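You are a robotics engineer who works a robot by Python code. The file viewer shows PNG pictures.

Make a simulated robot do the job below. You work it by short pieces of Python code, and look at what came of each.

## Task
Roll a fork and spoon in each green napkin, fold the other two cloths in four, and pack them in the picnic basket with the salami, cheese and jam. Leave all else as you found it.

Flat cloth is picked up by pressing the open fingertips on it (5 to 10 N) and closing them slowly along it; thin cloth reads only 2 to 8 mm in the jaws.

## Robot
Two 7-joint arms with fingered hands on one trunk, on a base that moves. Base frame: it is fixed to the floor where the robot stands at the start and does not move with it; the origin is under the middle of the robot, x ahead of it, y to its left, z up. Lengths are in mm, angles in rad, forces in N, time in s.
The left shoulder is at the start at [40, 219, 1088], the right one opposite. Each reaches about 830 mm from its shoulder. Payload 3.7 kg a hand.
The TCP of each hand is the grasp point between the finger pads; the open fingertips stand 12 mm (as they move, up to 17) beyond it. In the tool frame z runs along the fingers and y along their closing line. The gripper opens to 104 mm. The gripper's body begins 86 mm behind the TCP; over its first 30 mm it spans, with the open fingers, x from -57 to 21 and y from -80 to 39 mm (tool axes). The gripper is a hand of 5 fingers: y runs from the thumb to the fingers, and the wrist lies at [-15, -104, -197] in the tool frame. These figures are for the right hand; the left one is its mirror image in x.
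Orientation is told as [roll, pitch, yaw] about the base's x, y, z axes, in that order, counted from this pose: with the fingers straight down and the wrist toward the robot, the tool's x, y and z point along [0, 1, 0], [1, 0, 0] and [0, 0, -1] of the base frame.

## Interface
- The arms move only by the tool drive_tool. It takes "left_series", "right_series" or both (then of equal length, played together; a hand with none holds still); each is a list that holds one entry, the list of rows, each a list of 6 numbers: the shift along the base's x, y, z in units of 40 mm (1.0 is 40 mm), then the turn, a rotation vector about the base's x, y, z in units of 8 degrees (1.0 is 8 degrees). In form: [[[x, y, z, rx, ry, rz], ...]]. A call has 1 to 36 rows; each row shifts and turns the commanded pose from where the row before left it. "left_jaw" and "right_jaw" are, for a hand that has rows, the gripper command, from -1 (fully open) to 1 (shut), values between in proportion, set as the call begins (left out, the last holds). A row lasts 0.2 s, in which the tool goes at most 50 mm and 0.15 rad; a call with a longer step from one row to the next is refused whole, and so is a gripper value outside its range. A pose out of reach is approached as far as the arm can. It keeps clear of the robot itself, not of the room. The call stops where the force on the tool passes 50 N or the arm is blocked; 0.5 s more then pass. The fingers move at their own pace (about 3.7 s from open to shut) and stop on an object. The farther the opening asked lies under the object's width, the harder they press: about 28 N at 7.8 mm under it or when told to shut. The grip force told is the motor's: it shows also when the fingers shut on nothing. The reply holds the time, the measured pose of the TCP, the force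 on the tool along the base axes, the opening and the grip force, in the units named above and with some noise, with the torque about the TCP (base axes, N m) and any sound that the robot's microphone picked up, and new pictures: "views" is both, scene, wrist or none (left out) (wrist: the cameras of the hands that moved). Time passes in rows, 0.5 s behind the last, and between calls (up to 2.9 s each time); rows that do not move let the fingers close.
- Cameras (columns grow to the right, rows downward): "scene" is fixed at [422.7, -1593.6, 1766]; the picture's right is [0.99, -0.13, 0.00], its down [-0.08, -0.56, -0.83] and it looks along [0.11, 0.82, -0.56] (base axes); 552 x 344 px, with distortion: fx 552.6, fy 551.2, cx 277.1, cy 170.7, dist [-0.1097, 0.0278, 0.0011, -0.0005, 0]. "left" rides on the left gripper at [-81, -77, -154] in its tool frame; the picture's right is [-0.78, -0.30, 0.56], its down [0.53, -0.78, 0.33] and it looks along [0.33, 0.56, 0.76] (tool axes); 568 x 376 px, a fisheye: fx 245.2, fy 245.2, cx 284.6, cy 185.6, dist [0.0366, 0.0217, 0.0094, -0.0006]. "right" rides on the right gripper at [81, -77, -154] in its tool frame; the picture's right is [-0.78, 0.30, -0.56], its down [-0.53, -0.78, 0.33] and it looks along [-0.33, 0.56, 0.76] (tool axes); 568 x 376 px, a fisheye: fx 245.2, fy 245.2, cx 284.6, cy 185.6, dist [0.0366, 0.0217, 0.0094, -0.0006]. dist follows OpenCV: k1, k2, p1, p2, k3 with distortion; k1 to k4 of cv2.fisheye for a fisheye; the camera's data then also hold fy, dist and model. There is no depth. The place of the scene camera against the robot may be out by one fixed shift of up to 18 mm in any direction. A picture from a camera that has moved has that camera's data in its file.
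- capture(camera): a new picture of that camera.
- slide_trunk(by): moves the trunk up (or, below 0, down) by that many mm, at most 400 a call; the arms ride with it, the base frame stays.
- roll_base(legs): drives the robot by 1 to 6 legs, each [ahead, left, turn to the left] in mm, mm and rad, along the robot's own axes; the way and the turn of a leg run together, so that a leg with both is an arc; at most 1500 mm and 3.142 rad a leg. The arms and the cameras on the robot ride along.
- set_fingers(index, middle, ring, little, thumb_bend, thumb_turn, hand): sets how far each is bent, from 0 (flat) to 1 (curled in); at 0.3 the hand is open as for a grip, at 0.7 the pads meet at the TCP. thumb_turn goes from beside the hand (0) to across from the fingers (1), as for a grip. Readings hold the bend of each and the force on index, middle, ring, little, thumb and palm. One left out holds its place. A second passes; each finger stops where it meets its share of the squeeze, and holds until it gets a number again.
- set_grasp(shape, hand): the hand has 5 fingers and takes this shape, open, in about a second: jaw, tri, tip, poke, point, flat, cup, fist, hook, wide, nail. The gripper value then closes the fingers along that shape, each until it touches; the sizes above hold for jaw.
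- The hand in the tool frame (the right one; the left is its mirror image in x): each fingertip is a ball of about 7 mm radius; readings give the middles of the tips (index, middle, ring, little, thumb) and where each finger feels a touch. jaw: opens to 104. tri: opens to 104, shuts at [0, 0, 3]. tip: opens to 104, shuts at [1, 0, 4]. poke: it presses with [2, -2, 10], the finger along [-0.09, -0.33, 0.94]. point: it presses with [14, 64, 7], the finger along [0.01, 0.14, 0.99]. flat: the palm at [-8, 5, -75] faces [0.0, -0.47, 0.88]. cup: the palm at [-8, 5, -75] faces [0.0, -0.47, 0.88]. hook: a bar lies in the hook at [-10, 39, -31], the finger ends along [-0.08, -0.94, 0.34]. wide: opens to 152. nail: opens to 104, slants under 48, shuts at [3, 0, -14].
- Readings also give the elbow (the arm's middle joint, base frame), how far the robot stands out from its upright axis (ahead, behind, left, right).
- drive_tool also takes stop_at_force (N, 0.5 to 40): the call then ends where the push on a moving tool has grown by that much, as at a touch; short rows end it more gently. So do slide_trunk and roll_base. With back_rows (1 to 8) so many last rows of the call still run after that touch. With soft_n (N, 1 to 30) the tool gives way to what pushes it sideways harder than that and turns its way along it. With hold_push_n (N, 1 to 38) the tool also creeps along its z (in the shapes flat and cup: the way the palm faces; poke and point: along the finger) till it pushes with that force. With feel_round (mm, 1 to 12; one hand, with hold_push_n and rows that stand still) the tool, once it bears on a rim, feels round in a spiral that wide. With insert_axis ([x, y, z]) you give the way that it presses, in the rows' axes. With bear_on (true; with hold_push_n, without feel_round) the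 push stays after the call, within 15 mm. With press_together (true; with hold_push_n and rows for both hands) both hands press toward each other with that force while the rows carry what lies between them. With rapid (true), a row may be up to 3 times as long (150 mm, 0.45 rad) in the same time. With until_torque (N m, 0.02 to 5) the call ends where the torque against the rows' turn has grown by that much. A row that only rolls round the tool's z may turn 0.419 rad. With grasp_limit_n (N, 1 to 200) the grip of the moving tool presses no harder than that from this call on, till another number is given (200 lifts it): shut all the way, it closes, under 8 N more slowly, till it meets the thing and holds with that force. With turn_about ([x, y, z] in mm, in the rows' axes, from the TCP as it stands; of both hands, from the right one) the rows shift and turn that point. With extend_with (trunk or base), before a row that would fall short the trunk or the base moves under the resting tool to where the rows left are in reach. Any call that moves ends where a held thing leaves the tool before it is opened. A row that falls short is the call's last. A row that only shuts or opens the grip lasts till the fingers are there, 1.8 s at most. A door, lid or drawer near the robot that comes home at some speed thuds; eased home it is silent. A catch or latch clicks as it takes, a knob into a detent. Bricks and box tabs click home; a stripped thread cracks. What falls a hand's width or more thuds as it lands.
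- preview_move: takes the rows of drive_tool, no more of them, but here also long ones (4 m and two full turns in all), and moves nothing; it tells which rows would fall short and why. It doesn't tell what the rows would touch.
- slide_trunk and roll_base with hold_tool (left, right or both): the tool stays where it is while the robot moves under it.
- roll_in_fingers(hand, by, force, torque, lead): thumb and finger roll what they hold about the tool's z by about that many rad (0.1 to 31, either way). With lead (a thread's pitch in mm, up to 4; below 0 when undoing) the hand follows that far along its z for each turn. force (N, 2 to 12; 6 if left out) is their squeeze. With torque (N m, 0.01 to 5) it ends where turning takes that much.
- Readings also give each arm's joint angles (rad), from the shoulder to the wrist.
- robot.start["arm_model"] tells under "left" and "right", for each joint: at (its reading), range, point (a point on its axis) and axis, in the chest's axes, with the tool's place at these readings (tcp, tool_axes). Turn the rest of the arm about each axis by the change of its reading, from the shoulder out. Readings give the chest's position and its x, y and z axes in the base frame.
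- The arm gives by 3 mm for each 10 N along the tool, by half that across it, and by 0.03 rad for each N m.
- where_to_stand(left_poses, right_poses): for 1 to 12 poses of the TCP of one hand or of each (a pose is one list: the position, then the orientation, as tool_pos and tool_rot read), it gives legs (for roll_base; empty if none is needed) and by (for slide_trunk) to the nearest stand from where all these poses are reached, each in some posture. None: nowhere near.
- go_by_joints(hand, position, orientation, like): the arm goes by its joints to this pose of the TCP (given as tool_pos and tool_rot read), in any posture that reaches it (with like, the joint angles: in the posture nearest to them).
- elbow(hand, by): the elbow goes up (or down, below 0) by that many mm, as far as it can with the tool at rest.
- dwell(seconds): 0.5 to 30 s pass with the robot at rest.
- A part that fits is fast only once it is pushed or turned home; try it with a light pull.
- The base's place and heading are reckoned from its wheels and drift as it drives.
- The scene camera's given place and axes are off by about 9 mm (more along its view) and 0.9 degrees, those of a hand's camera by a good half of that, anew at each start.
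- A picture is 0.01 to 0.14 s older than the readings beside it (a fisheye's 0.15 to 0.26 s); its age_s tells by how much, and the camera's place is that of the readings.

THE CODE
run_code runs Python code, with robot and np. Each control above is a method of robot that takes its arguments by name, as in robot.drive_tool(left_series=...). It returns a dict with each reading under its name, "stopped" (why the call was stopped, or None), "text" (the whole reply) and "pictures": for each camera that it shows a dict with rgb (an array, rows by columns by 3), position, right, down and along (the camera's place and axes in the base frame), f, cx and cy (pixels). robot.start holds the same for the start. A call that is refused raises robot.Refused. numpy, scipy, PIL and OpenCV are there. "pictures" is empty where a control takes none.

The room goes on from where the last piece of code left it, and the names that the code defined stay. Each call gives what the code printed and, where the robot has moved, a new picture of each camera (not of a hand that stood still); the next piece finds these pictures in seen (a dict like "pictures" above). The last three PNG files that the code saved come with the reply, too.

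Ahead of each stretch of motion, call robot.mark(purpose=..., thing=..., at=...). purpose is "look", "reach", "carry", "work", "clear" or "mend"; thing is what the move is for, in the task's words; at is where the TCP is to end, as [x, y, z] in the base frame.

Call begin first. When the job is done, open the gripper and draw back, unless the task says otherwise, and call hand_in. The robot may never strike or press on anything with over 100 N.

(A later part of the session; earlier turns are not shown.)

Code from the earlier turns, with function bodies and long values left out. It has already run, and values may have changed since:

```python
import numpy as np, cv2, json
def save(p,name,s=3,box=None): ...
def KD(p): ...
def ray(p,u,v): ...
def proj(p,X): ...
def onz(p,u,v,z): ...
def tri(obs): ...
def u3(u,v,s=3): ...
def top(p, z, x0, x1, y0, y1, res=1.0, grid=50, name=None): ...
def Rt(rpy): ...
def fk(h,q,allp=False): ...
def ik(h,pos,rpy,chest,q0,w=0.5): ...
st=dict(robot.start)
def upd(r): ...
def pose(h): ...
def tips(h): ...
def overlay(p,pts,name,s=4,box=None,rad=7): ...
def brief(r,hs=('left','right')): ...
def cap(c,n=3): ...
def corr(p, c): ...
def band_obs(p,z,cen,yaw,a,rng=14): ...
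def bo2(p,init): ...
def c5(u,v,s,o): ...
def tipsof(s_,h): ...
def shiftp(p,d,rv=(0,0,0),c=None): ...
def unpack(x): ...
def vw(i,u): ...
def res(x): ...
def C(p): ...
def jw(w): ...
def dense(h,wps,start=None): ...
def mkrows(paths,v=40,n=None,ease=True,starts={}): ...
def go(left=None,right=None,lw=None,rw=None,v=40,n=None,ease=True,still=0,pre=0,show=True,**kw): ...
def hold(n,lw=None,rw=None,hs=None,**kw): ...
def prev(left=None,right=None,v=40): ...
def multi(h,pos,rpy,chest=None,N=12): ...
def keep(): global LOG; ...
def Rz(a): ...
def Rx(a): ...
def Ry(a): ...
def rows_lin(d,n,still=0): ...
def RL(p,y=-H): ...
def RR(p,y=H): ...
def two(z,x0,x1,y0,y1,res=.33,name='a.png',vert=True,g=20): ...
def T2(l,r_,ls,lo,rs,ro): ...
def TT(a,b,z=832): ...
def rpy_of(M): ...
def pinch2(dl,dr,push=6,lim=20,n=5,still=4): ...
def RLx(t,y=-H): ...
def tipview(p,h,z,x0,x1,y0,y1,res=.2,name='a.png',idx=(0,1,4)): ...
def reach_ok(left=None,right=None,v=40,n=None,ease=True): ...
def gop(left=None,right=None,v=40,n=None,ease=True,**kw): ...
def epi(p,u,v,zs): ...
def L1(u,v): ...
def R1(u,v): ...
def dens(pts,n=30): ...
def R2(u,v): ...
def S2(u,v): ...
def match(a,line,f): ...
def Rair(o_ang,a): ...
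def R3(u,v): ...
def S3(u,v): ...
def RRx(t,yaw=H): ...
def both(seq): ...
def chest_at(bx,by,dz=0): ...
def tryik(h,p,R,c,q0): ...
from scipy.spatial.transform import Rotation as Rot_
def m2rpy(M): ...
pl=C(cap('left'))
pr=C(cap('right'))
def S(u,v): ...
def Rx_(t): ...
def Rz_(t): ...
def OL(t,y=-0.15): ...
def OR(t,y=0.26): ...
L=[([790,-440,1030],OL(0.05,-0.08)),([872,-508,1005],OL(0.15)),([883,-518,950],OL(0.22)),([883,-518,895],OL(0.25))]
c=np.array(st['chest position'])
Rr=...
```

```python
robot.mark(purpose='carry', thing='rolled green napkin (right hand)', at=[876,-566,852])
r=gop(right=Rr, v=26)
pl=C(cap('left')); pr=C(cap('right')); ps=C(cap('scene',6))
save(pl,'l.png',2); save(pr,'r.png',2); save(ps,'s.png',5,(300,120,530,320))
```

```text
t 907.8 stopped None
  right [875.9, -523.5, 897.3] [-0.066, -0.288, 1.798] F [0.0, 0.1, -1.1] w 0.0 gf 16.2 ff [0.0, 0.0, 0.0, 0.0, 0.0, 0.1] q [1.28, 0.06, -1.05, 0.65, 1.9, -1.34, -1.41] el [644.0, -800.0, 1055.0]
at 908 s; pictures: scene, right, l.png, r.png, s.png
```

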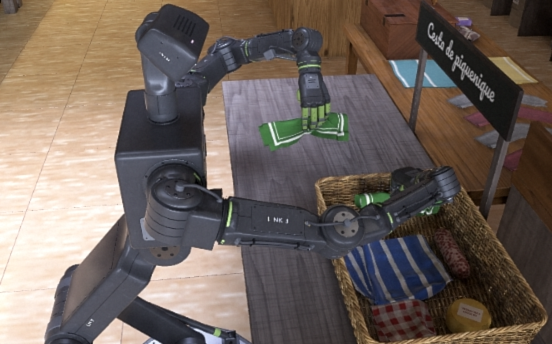

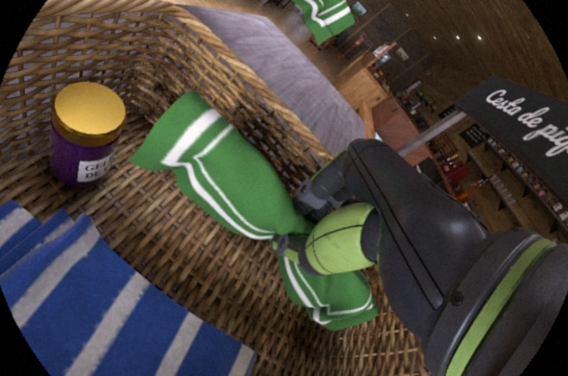

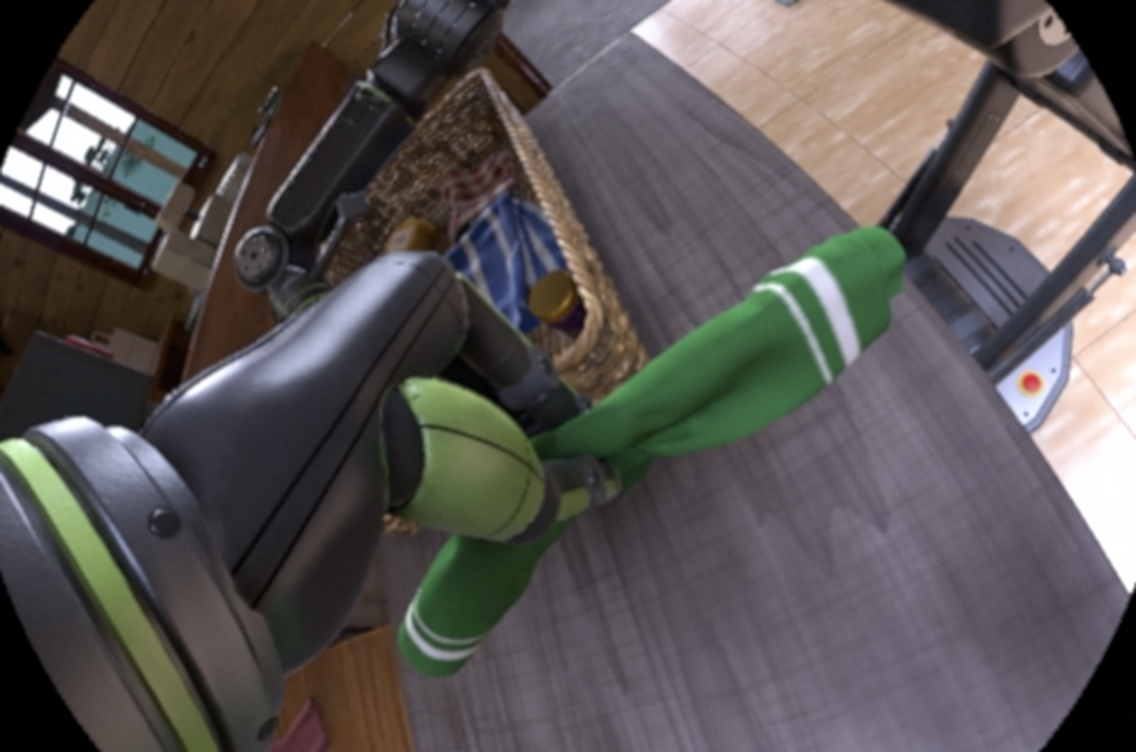

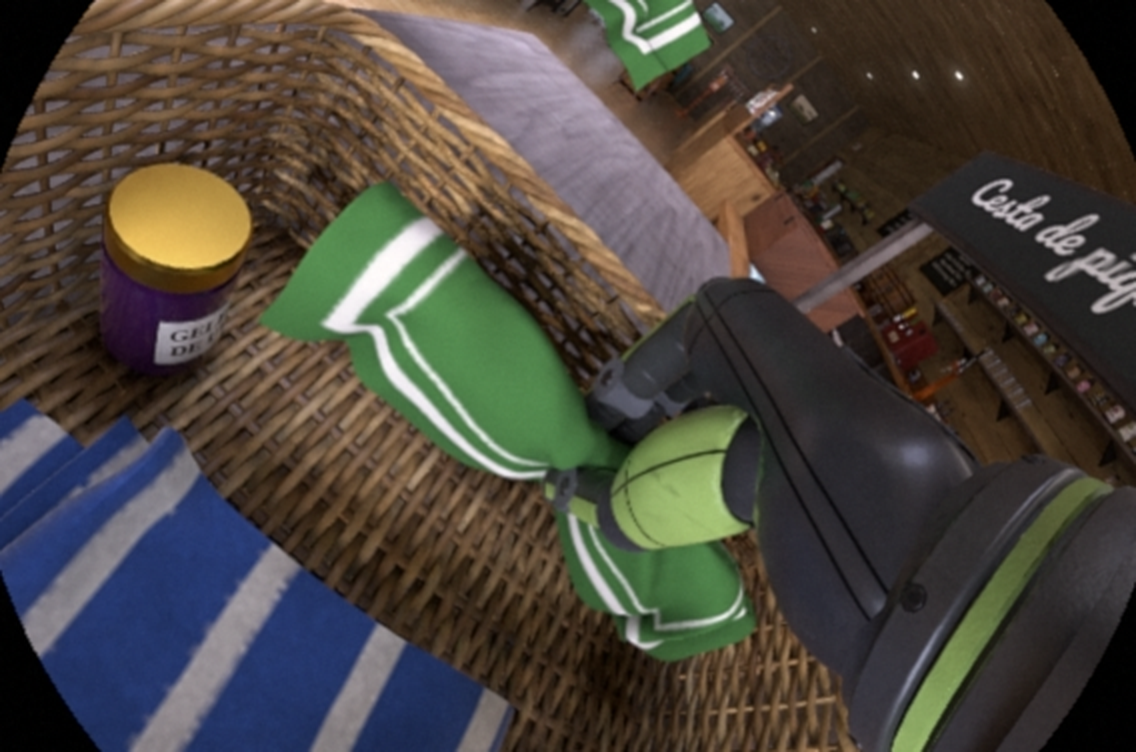

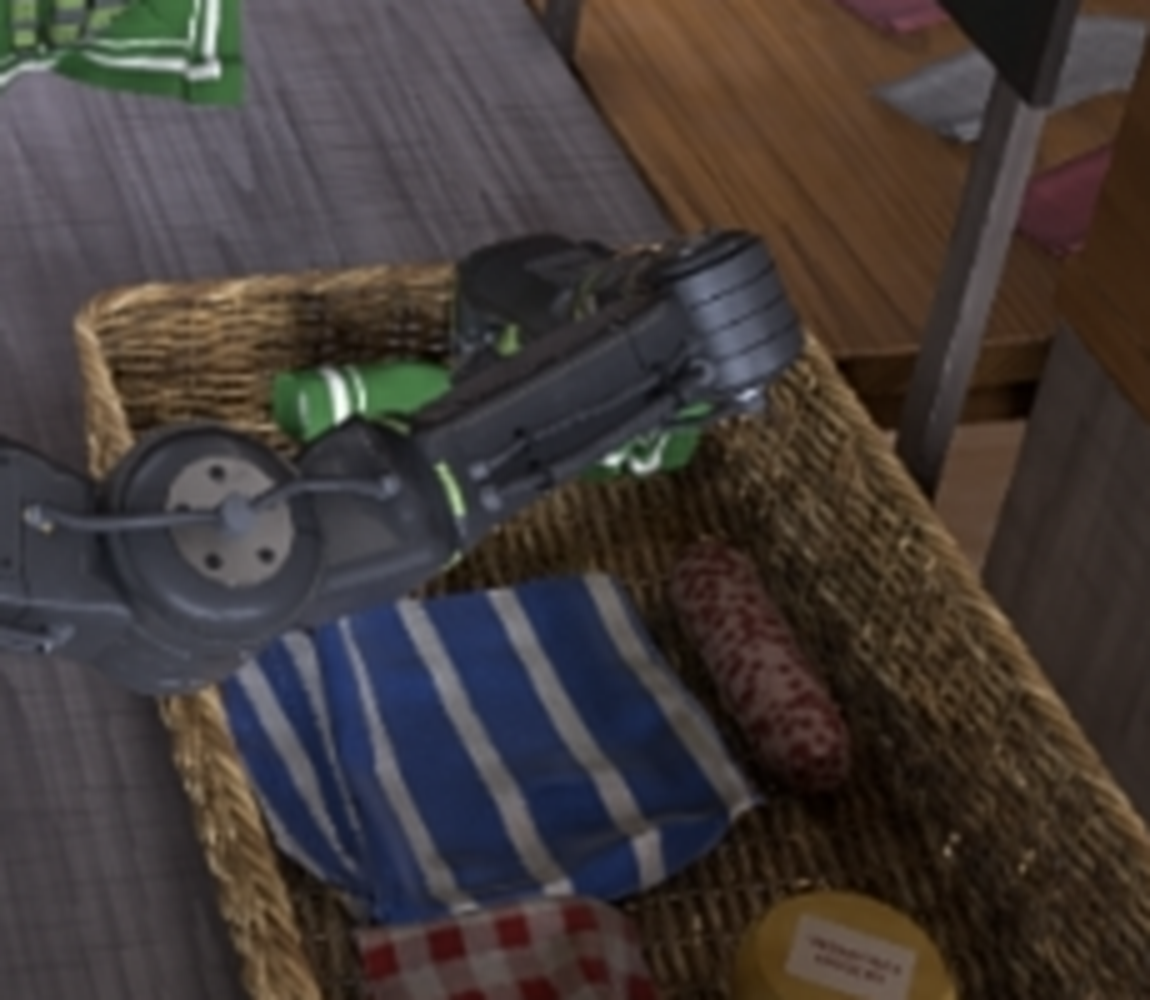

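```python
top(pr,836,670,1050,-700,-440,res=0.4,grid=20,name='a.png')
print(onz(pr,178/2,212/2,888))
```

```text
[ 717.858 -562.203  888.   ]
at 908 s; pictures: a.png
```

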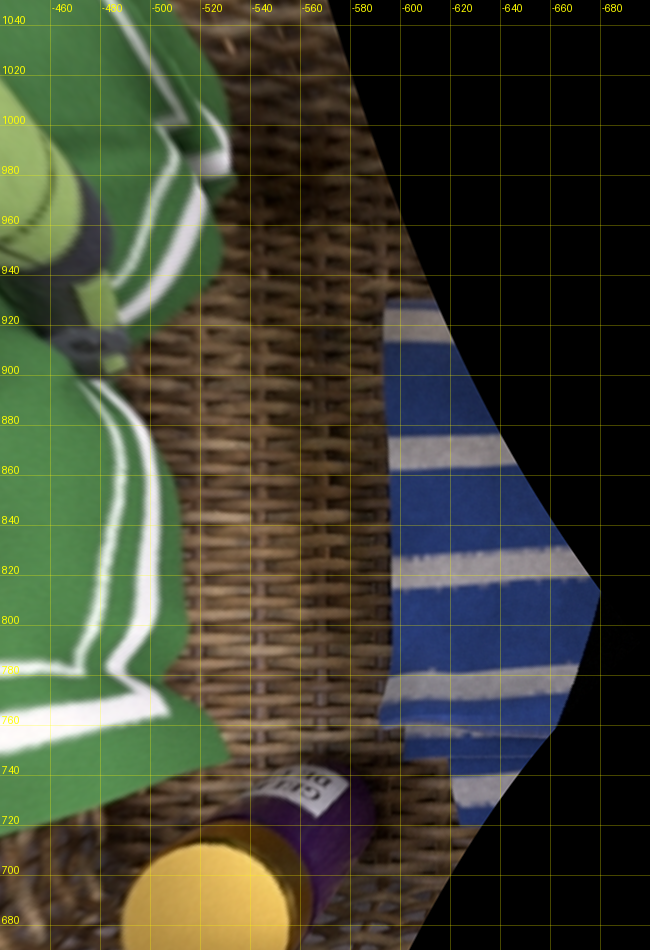

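```python
Rr=[([876,-524,880],OR(0.3,0.22)),([876,-538,866],OR(0.3,0.22)),([876,-553,856],OR(0.3,0.22)),([876,-562,850],OR(0.28,0.22))]
r=gop(right=Rr, n=11, stop_at_force=4)
pr=C(cap('right')); ps=C(cap('scene',6))
save(pr,'r.png',2); save(ps,'s.png',5,(300,120,530,320))
```

```text
t 911.2 stopped None
  right [875.9, -561.8, 849.8] [-0.061, -0.276, 1.805] F [-0.1, 0.1, -1.2] w 0.0 gf 16.0 ff [0.0, 0.0, 0.1, 0.1, 0.0, 0.0] q [1.23, 0.12, -1.09, 0.61, 1.94, -1.34, -1.53] el [638.1, -816.8, 1036.1]
at 911 s; pictures: scene, right, r.png, s.png
```

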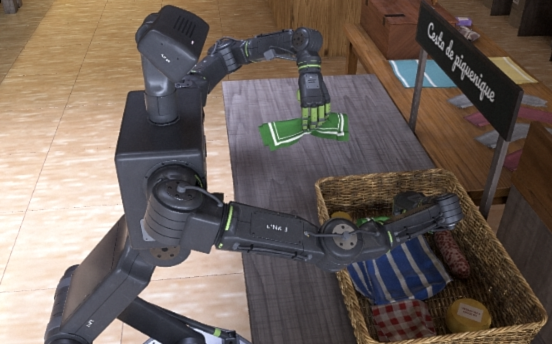

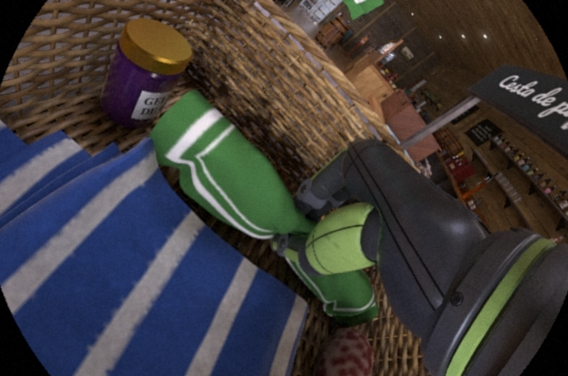

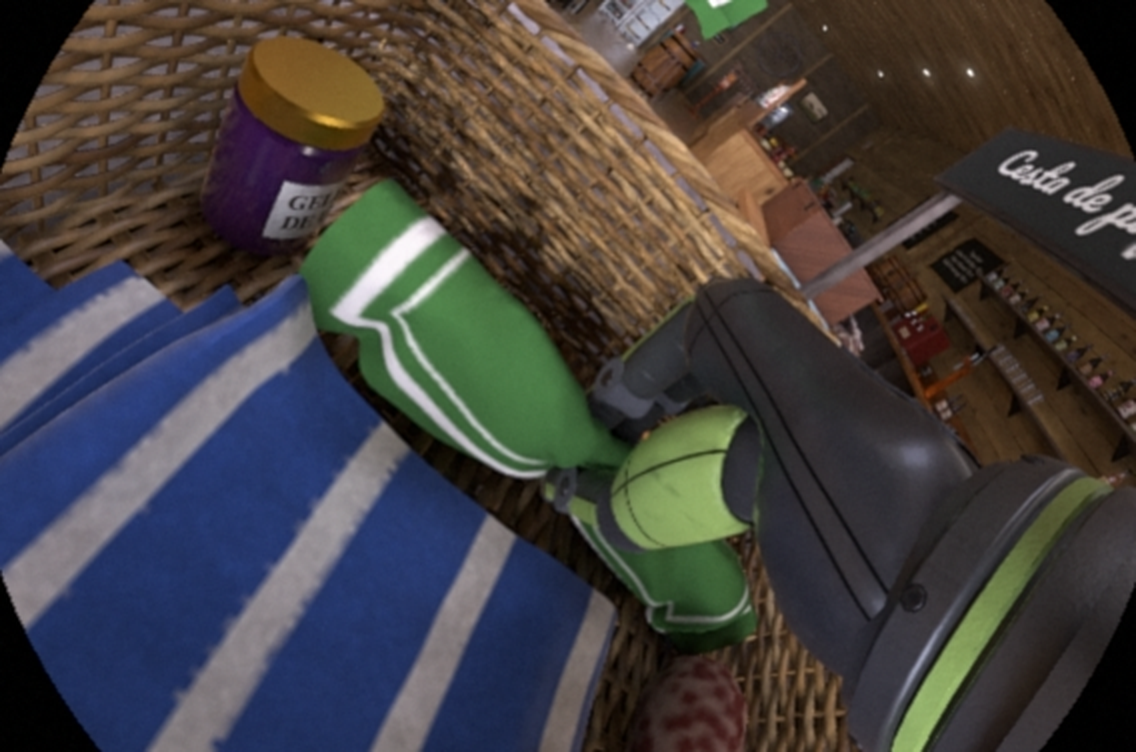

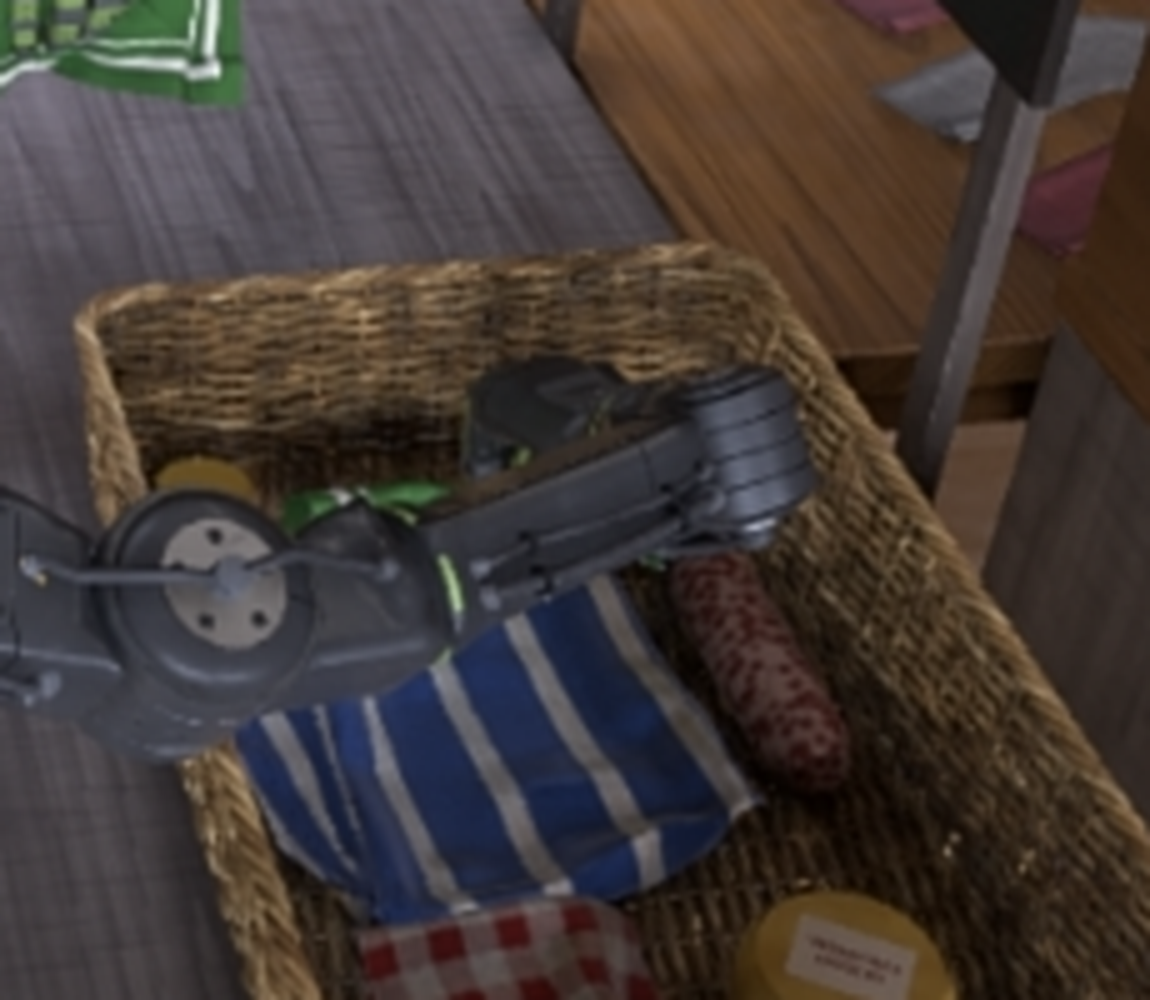

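```python
r=go(right=[([876,-565,846.5],OR(0.24,0.22))], n=2, ease=False, stop_at_force=3)
robot.mark(purpose='clear', thing='rolled green napkin (right hand)', at=[740,-760,1030])
r=hold(6,rw=40,hs=['right'])
print(st['right_fingertips'], st['right_mean force'])
pr=C(cap('right')); save(pr,'r.png',2)
```

```text
t 912.0 stopped None
  right [876.6, -565.6, 846.3] [-0.054, -0.235, 1.794] F [0.1, 0.1, -0.8] w 0.0 gf 16.2 ff [0.0, 0.1, 0.0, 0.1, 0.1, 0.0] q [1.24, 0.12, -1.11, 0.63, 1.92, -1.34, -1.5] el [639.0, -817.9, 1038.0]
t 914.4 stopped None
  right [876.5, -565.5, 846.8] [-0.052, -0.234, 1.794] F [0.1, 0.1, -0.1] w 39.8 gf 0.0 ff [0.1, 0.0, 0.1, 0.0, 0.0, 0.0] q [1.24, 0.12, -1.11, 0.63, 1.92, -1.34, -1.5] el [639.0, -817.9, 1038.0]
[[6.0, 27.9, 4.0], [-11.7, 27.1, 4.4], [-27.2, 28.9, 0.0], [-42.8, 30.7, -13.4], [0.0, -27.4, 3.1]] [0.13, 0.18, -0.27]
at 914 s; pictures: scene, right, r.png
```

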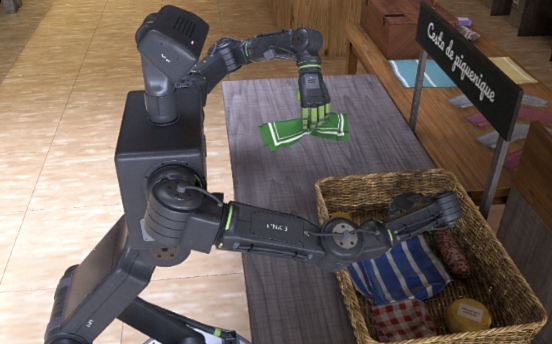

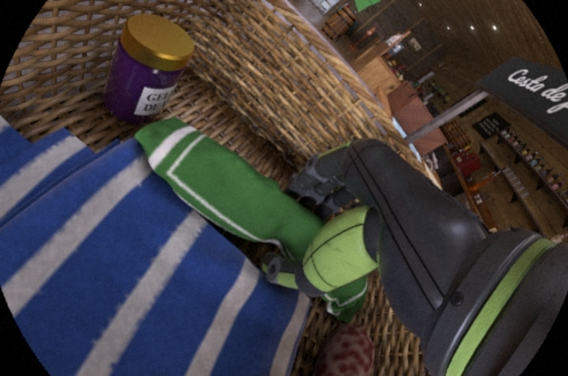

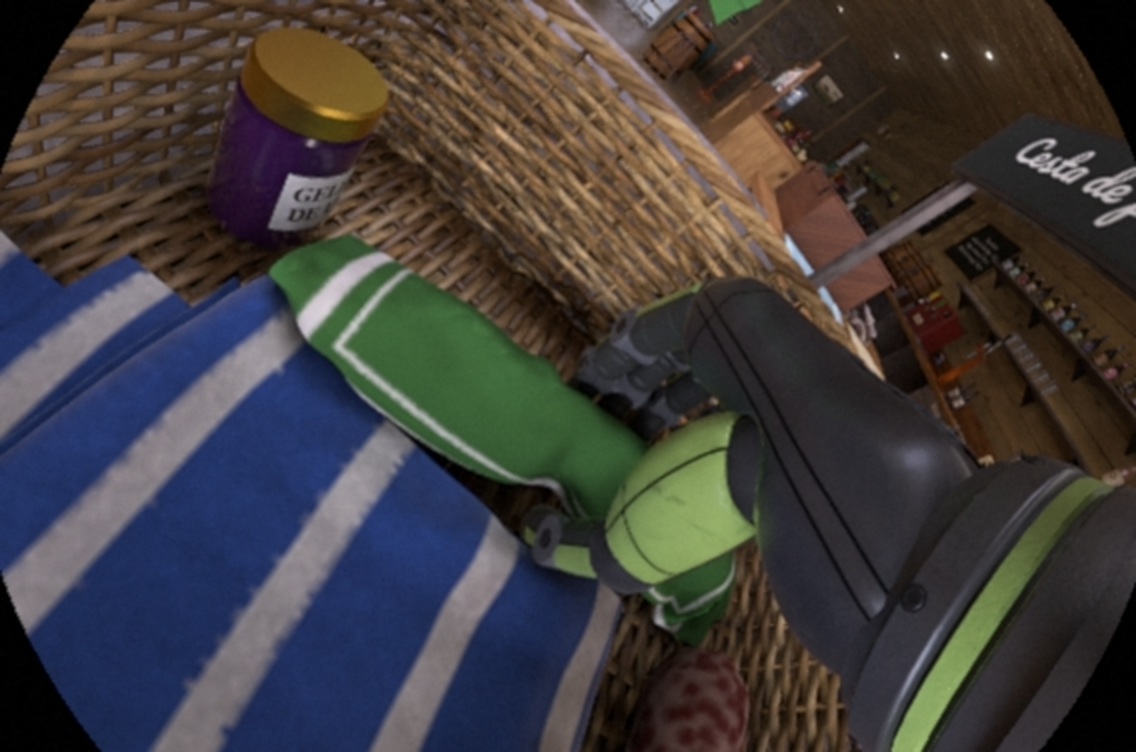

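```python
Rr=[([876,-566,872],OR(0.24,0.22)),([872,-582,925],OR(0.22,0.2)),([830,-670,995],OR(0.1,0.05)),([770,-735,1020],OR(0.0,-0.1)),([750,-750,1025],OR(0.0,-0.15))]
p0=pose('left')[0]
L=[(p0,None),(p0+[10,-5,0],None),([730,-390,1030],OL(0.08,-0.05)),([840,-470,1020],OL(0.22,-0.12)),([880,-497,985],OL(0.32))]
r=gop(left=L,right=Rr,n=20)
pl=C(cap('left')); pr=C(cap('right')); ps=C(cap('scene',6))
save(pl,'l.png',2); save(pr,'r.png',2); save(ps,'s.png',5,(300,120,530,320))
```

```text
t 919.5 stopped None
  left [880.8, -497.2, 984.7] [-0.053, 0.319, -1.733] F [0.2, 0.5, -0.6] w 0.0 gf 16.0 ff [0.0, 0.0, 0.0, 0.0, 0.1, 0.0] q [1.59, 0.16, -1.26, 0.73, 1.66, -1.69, -1.1] el [654.2, -329.0, 1147.0]
  right [749.9, -749.4, 1024.5] [-0.007, -0.005, 1.422] F [-0.3, 0.3, -0.2] w 39.8 gf 0.1 ff [0.0, 0.1, 0.0, 0.1, 0.1, 0.0] q [1.41, 0.91, -1.06, 1.76, 1.89, -1.41, -0.57] el [542.8, -1037.2, 1112.1]
at 921 s; pictures: scene, right, left, l.png, r.png, s.png
```

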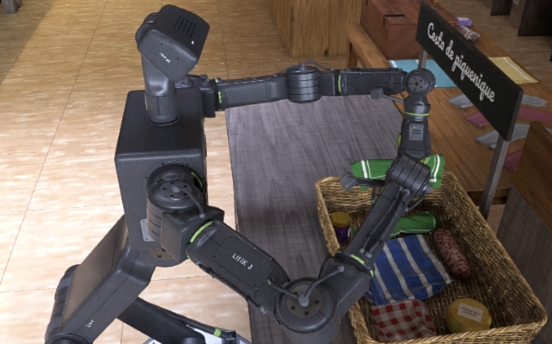

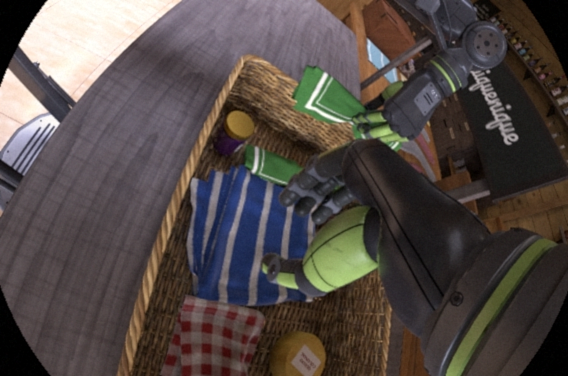

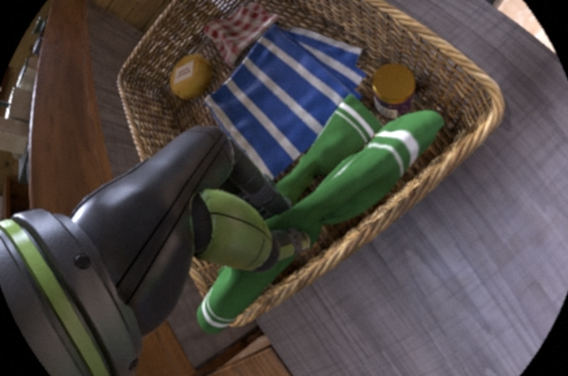

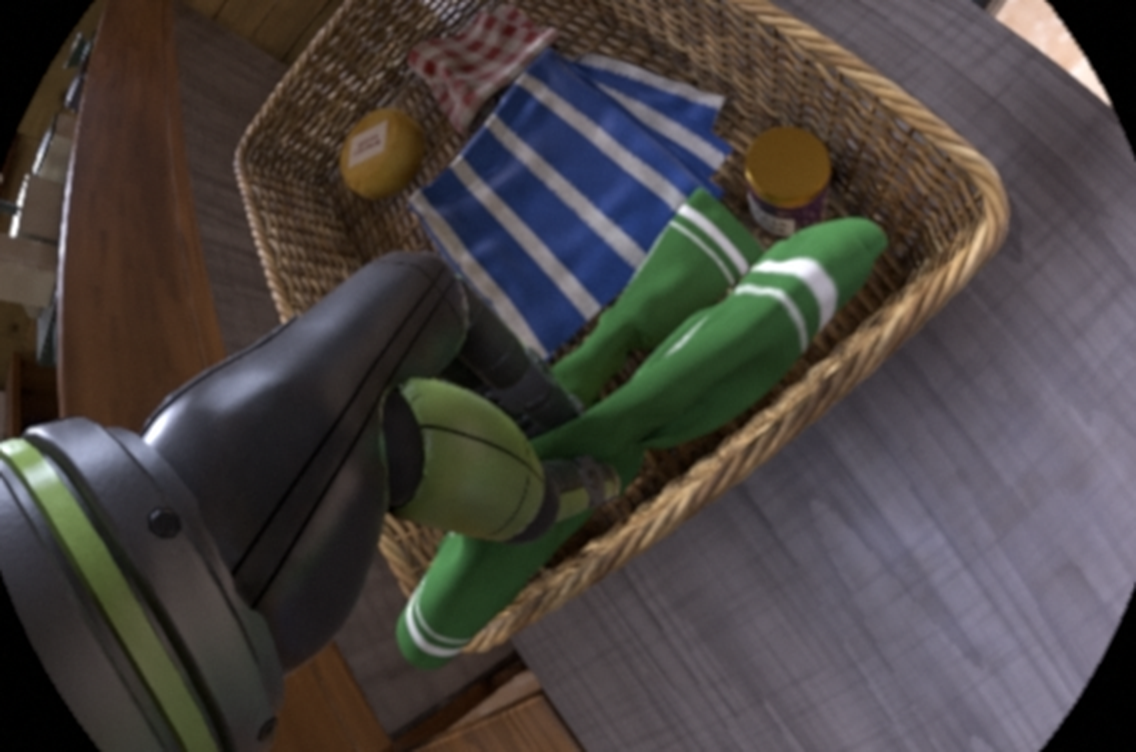

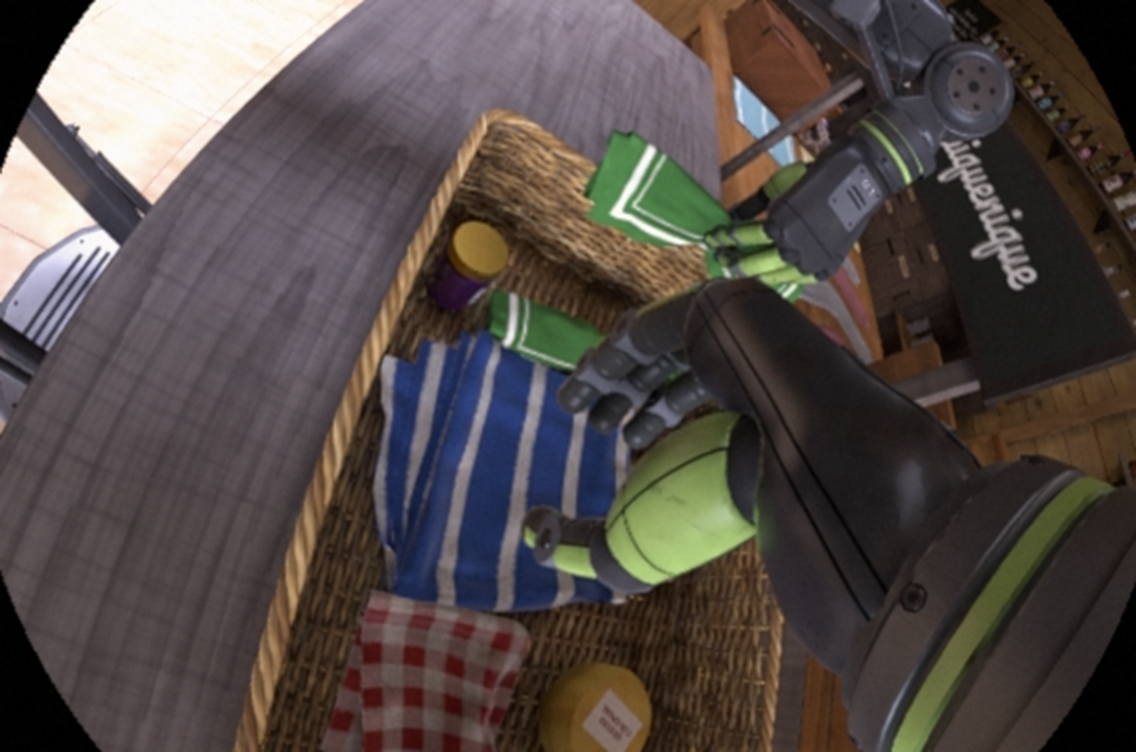

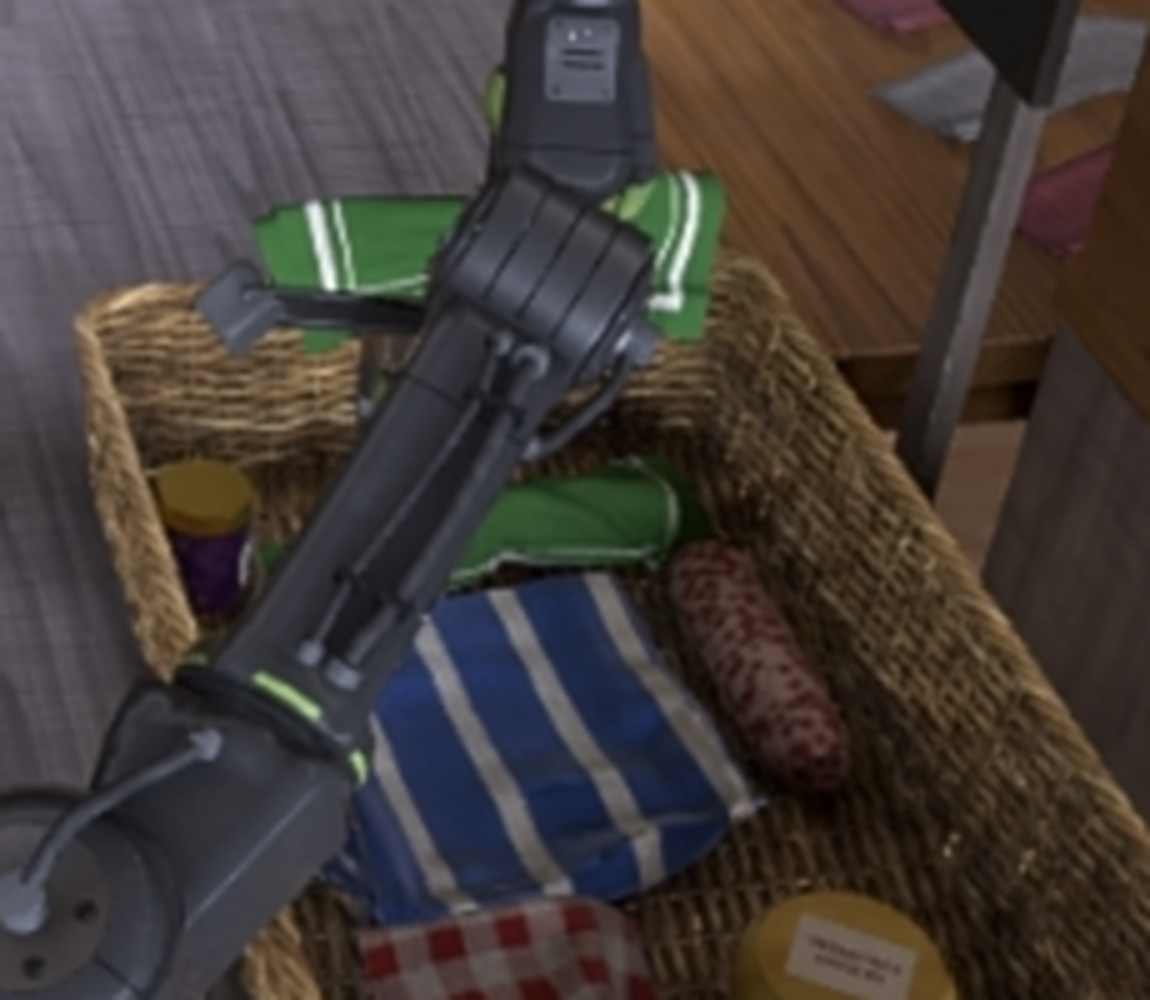

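```python
top(pl,936,650,1060,-640,-420,res=0.45,grid=20,name='a.png')
top(pl,990,720,1040,-600,-420,res=0.45,grid=20,name='b.png')
two(838,680,1040,-660,-440,0.45,'c.png',False)
```

```text
at 921 s; pictures: a.png, b.png, c.png
```

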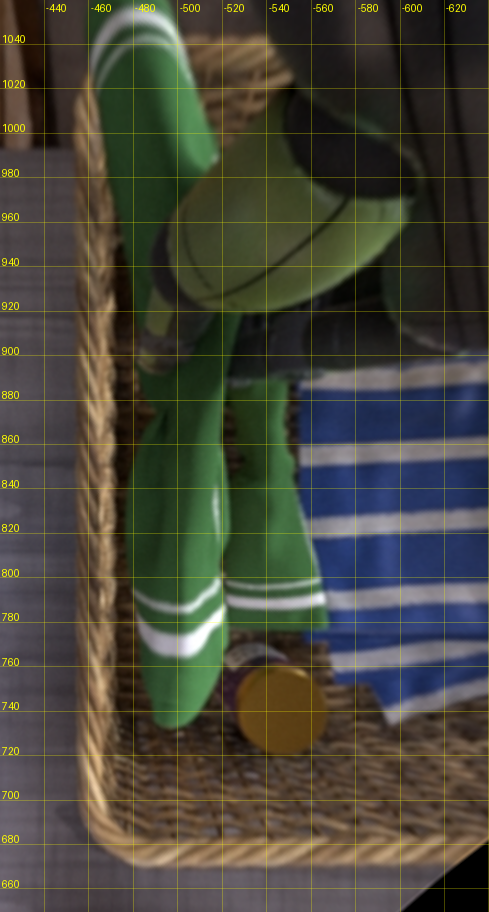

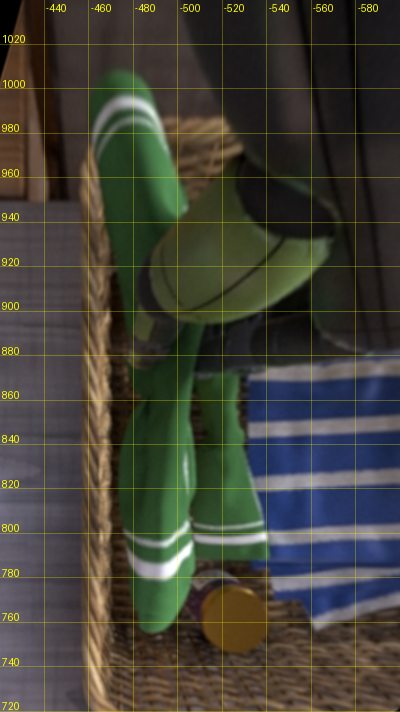

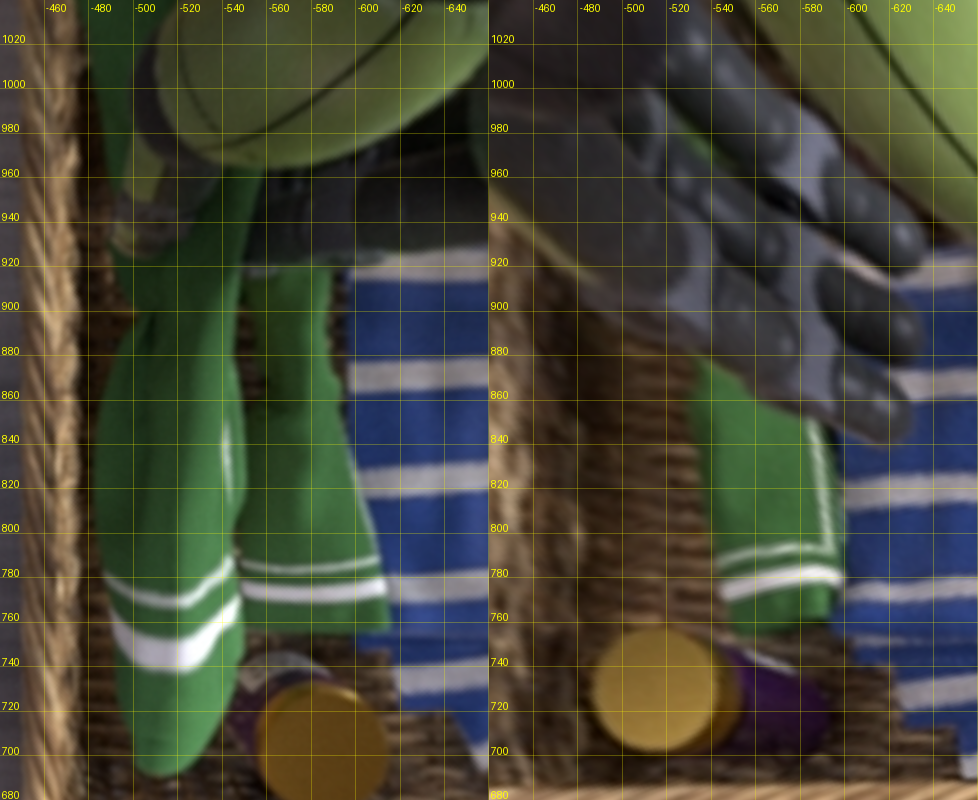

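```python
robot.mark(purpose='carry', thing='rolled green napkin (left hand)', at=[878,-522,852])
L=[([879,-506,955],OL(0.34,-0.19)),([878,-504,915],OL(0.35,-0.19)),([878,-501,890],OL(0.35,-0.19))]
r=gop(left=L,n=9,stop_at_force=4)
pl=C(cap('left')); pr=C(cap('right')); ps=C(cap('scene',6))
save(pl,'l.png',2); save(pr,'r.png',4,(200,30,450,230)); save(ps,'s.png',5,(300,120,530,320))
```

```text
t 925.6 stopped None
  left [877.9, -500.7, 890.0] [-0.066, 0.345, -1.77] F [0.4, 0.5, -0.6] w 0.0 gf 16.0 ff [0.0, 0.0, 0.0, 0.1, 0.0, 0.0] q [1.45, 0.15, -1.34, 0.75, 1.63, -1.56, -1.15] el [653.0, -330.1, 1101.1]
at 926 s; pictures: scene, left, l.png, r.png, s.png
```

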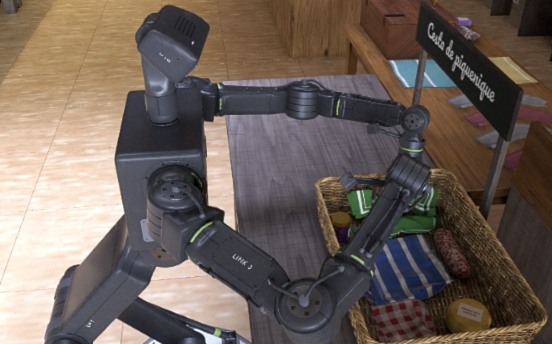

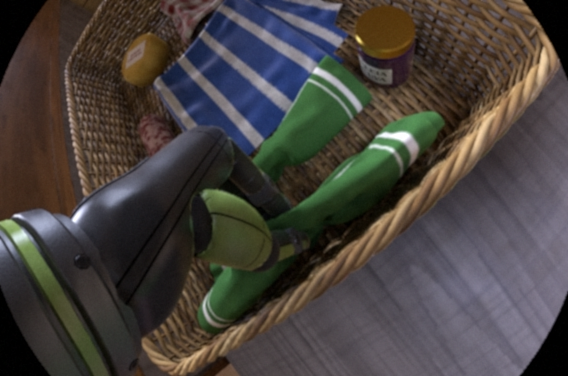

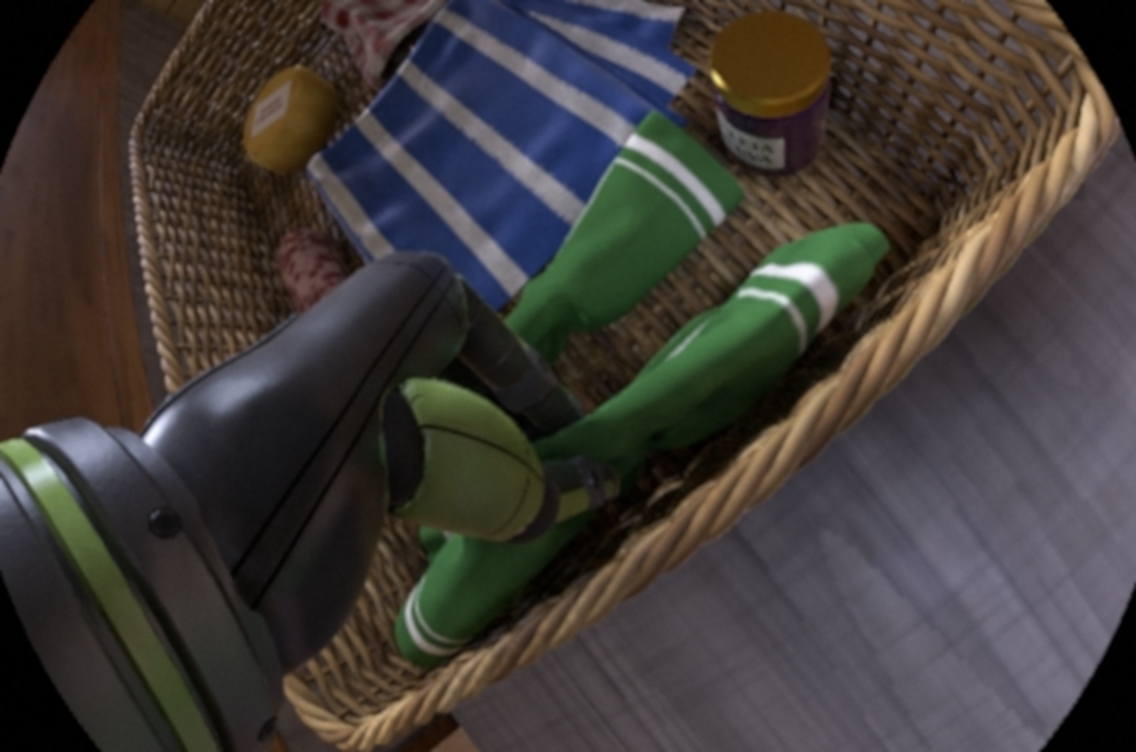

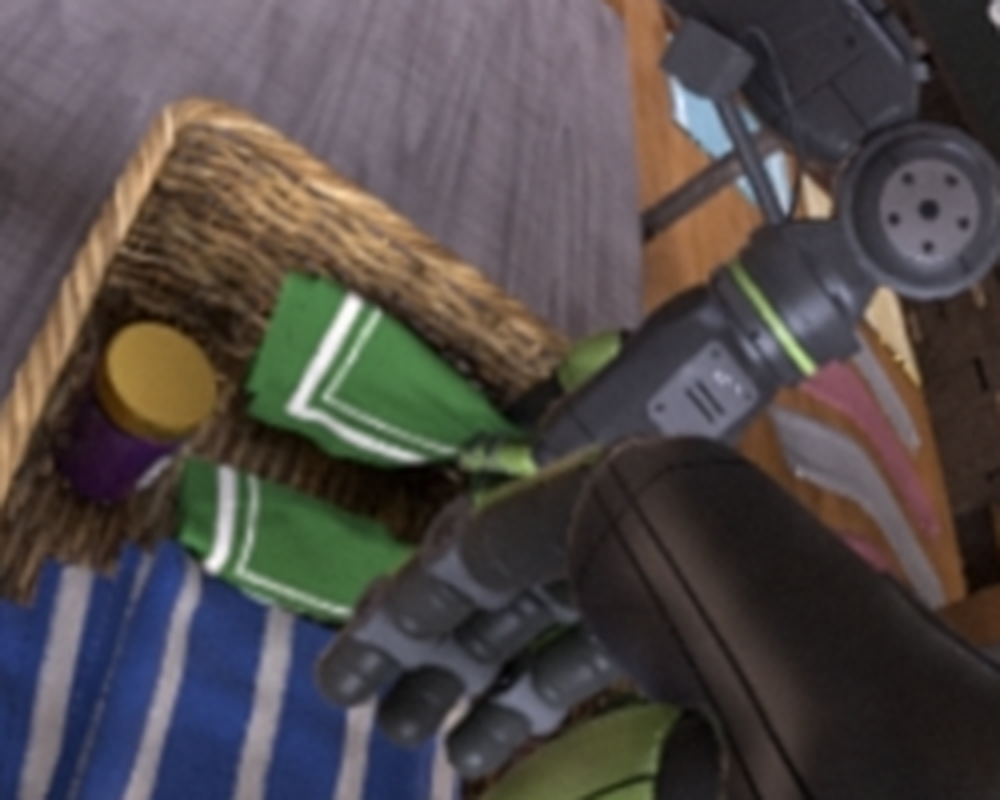

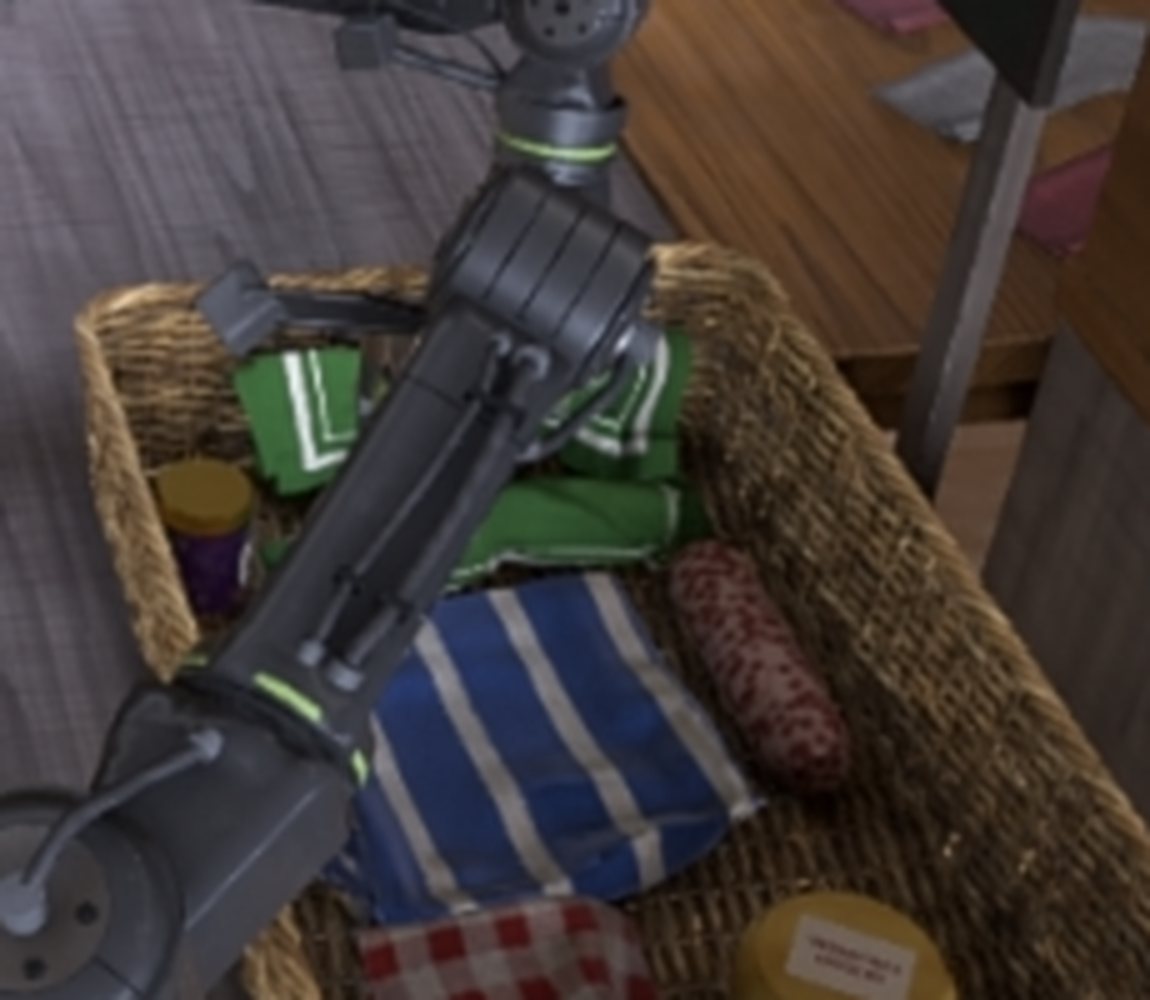

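```python
L=[([878,-502,879],OL(0.35,-0.19)),([878,-513,866],OL(0.35,-0.19)),([878,-523,856],OL(0.33,-0.19)),([878,-527,851],OL(0.3,-0.19))]
r=gop(left=L,n=10,stop_at_force=3)
pl=C(cap('left')); pr=C(cap('right')); ps=C(cap('scene',6))
save(pl,'l.png',2); save(pr,'r.png',4,(200,30,450,230)); save(ps,'s.png',5,(300,120,530,320))
```

```text
t 928.5 stopped stopped in row 10 (left hand): the force on the tool changed by as much as was asked; the commanded pose now lies on the row's line, as far along as the tool got
  left [877.6, -526.9, 852.9] [-0.063, 0.3, -1.768] F [0.3, 0.9, 1.3] w 0.0 gf 15.8 ff [0.1, 0.0, 0.0, 0.0, 0.0, 0.1] q [1.38, 0.08, -1.32, 0.66, 1.61, -1.49, -1.2] el [650.9, -351.8, 1080.8]
at 929 s; pictures: scene, left, l.png, r.png, s.png
```

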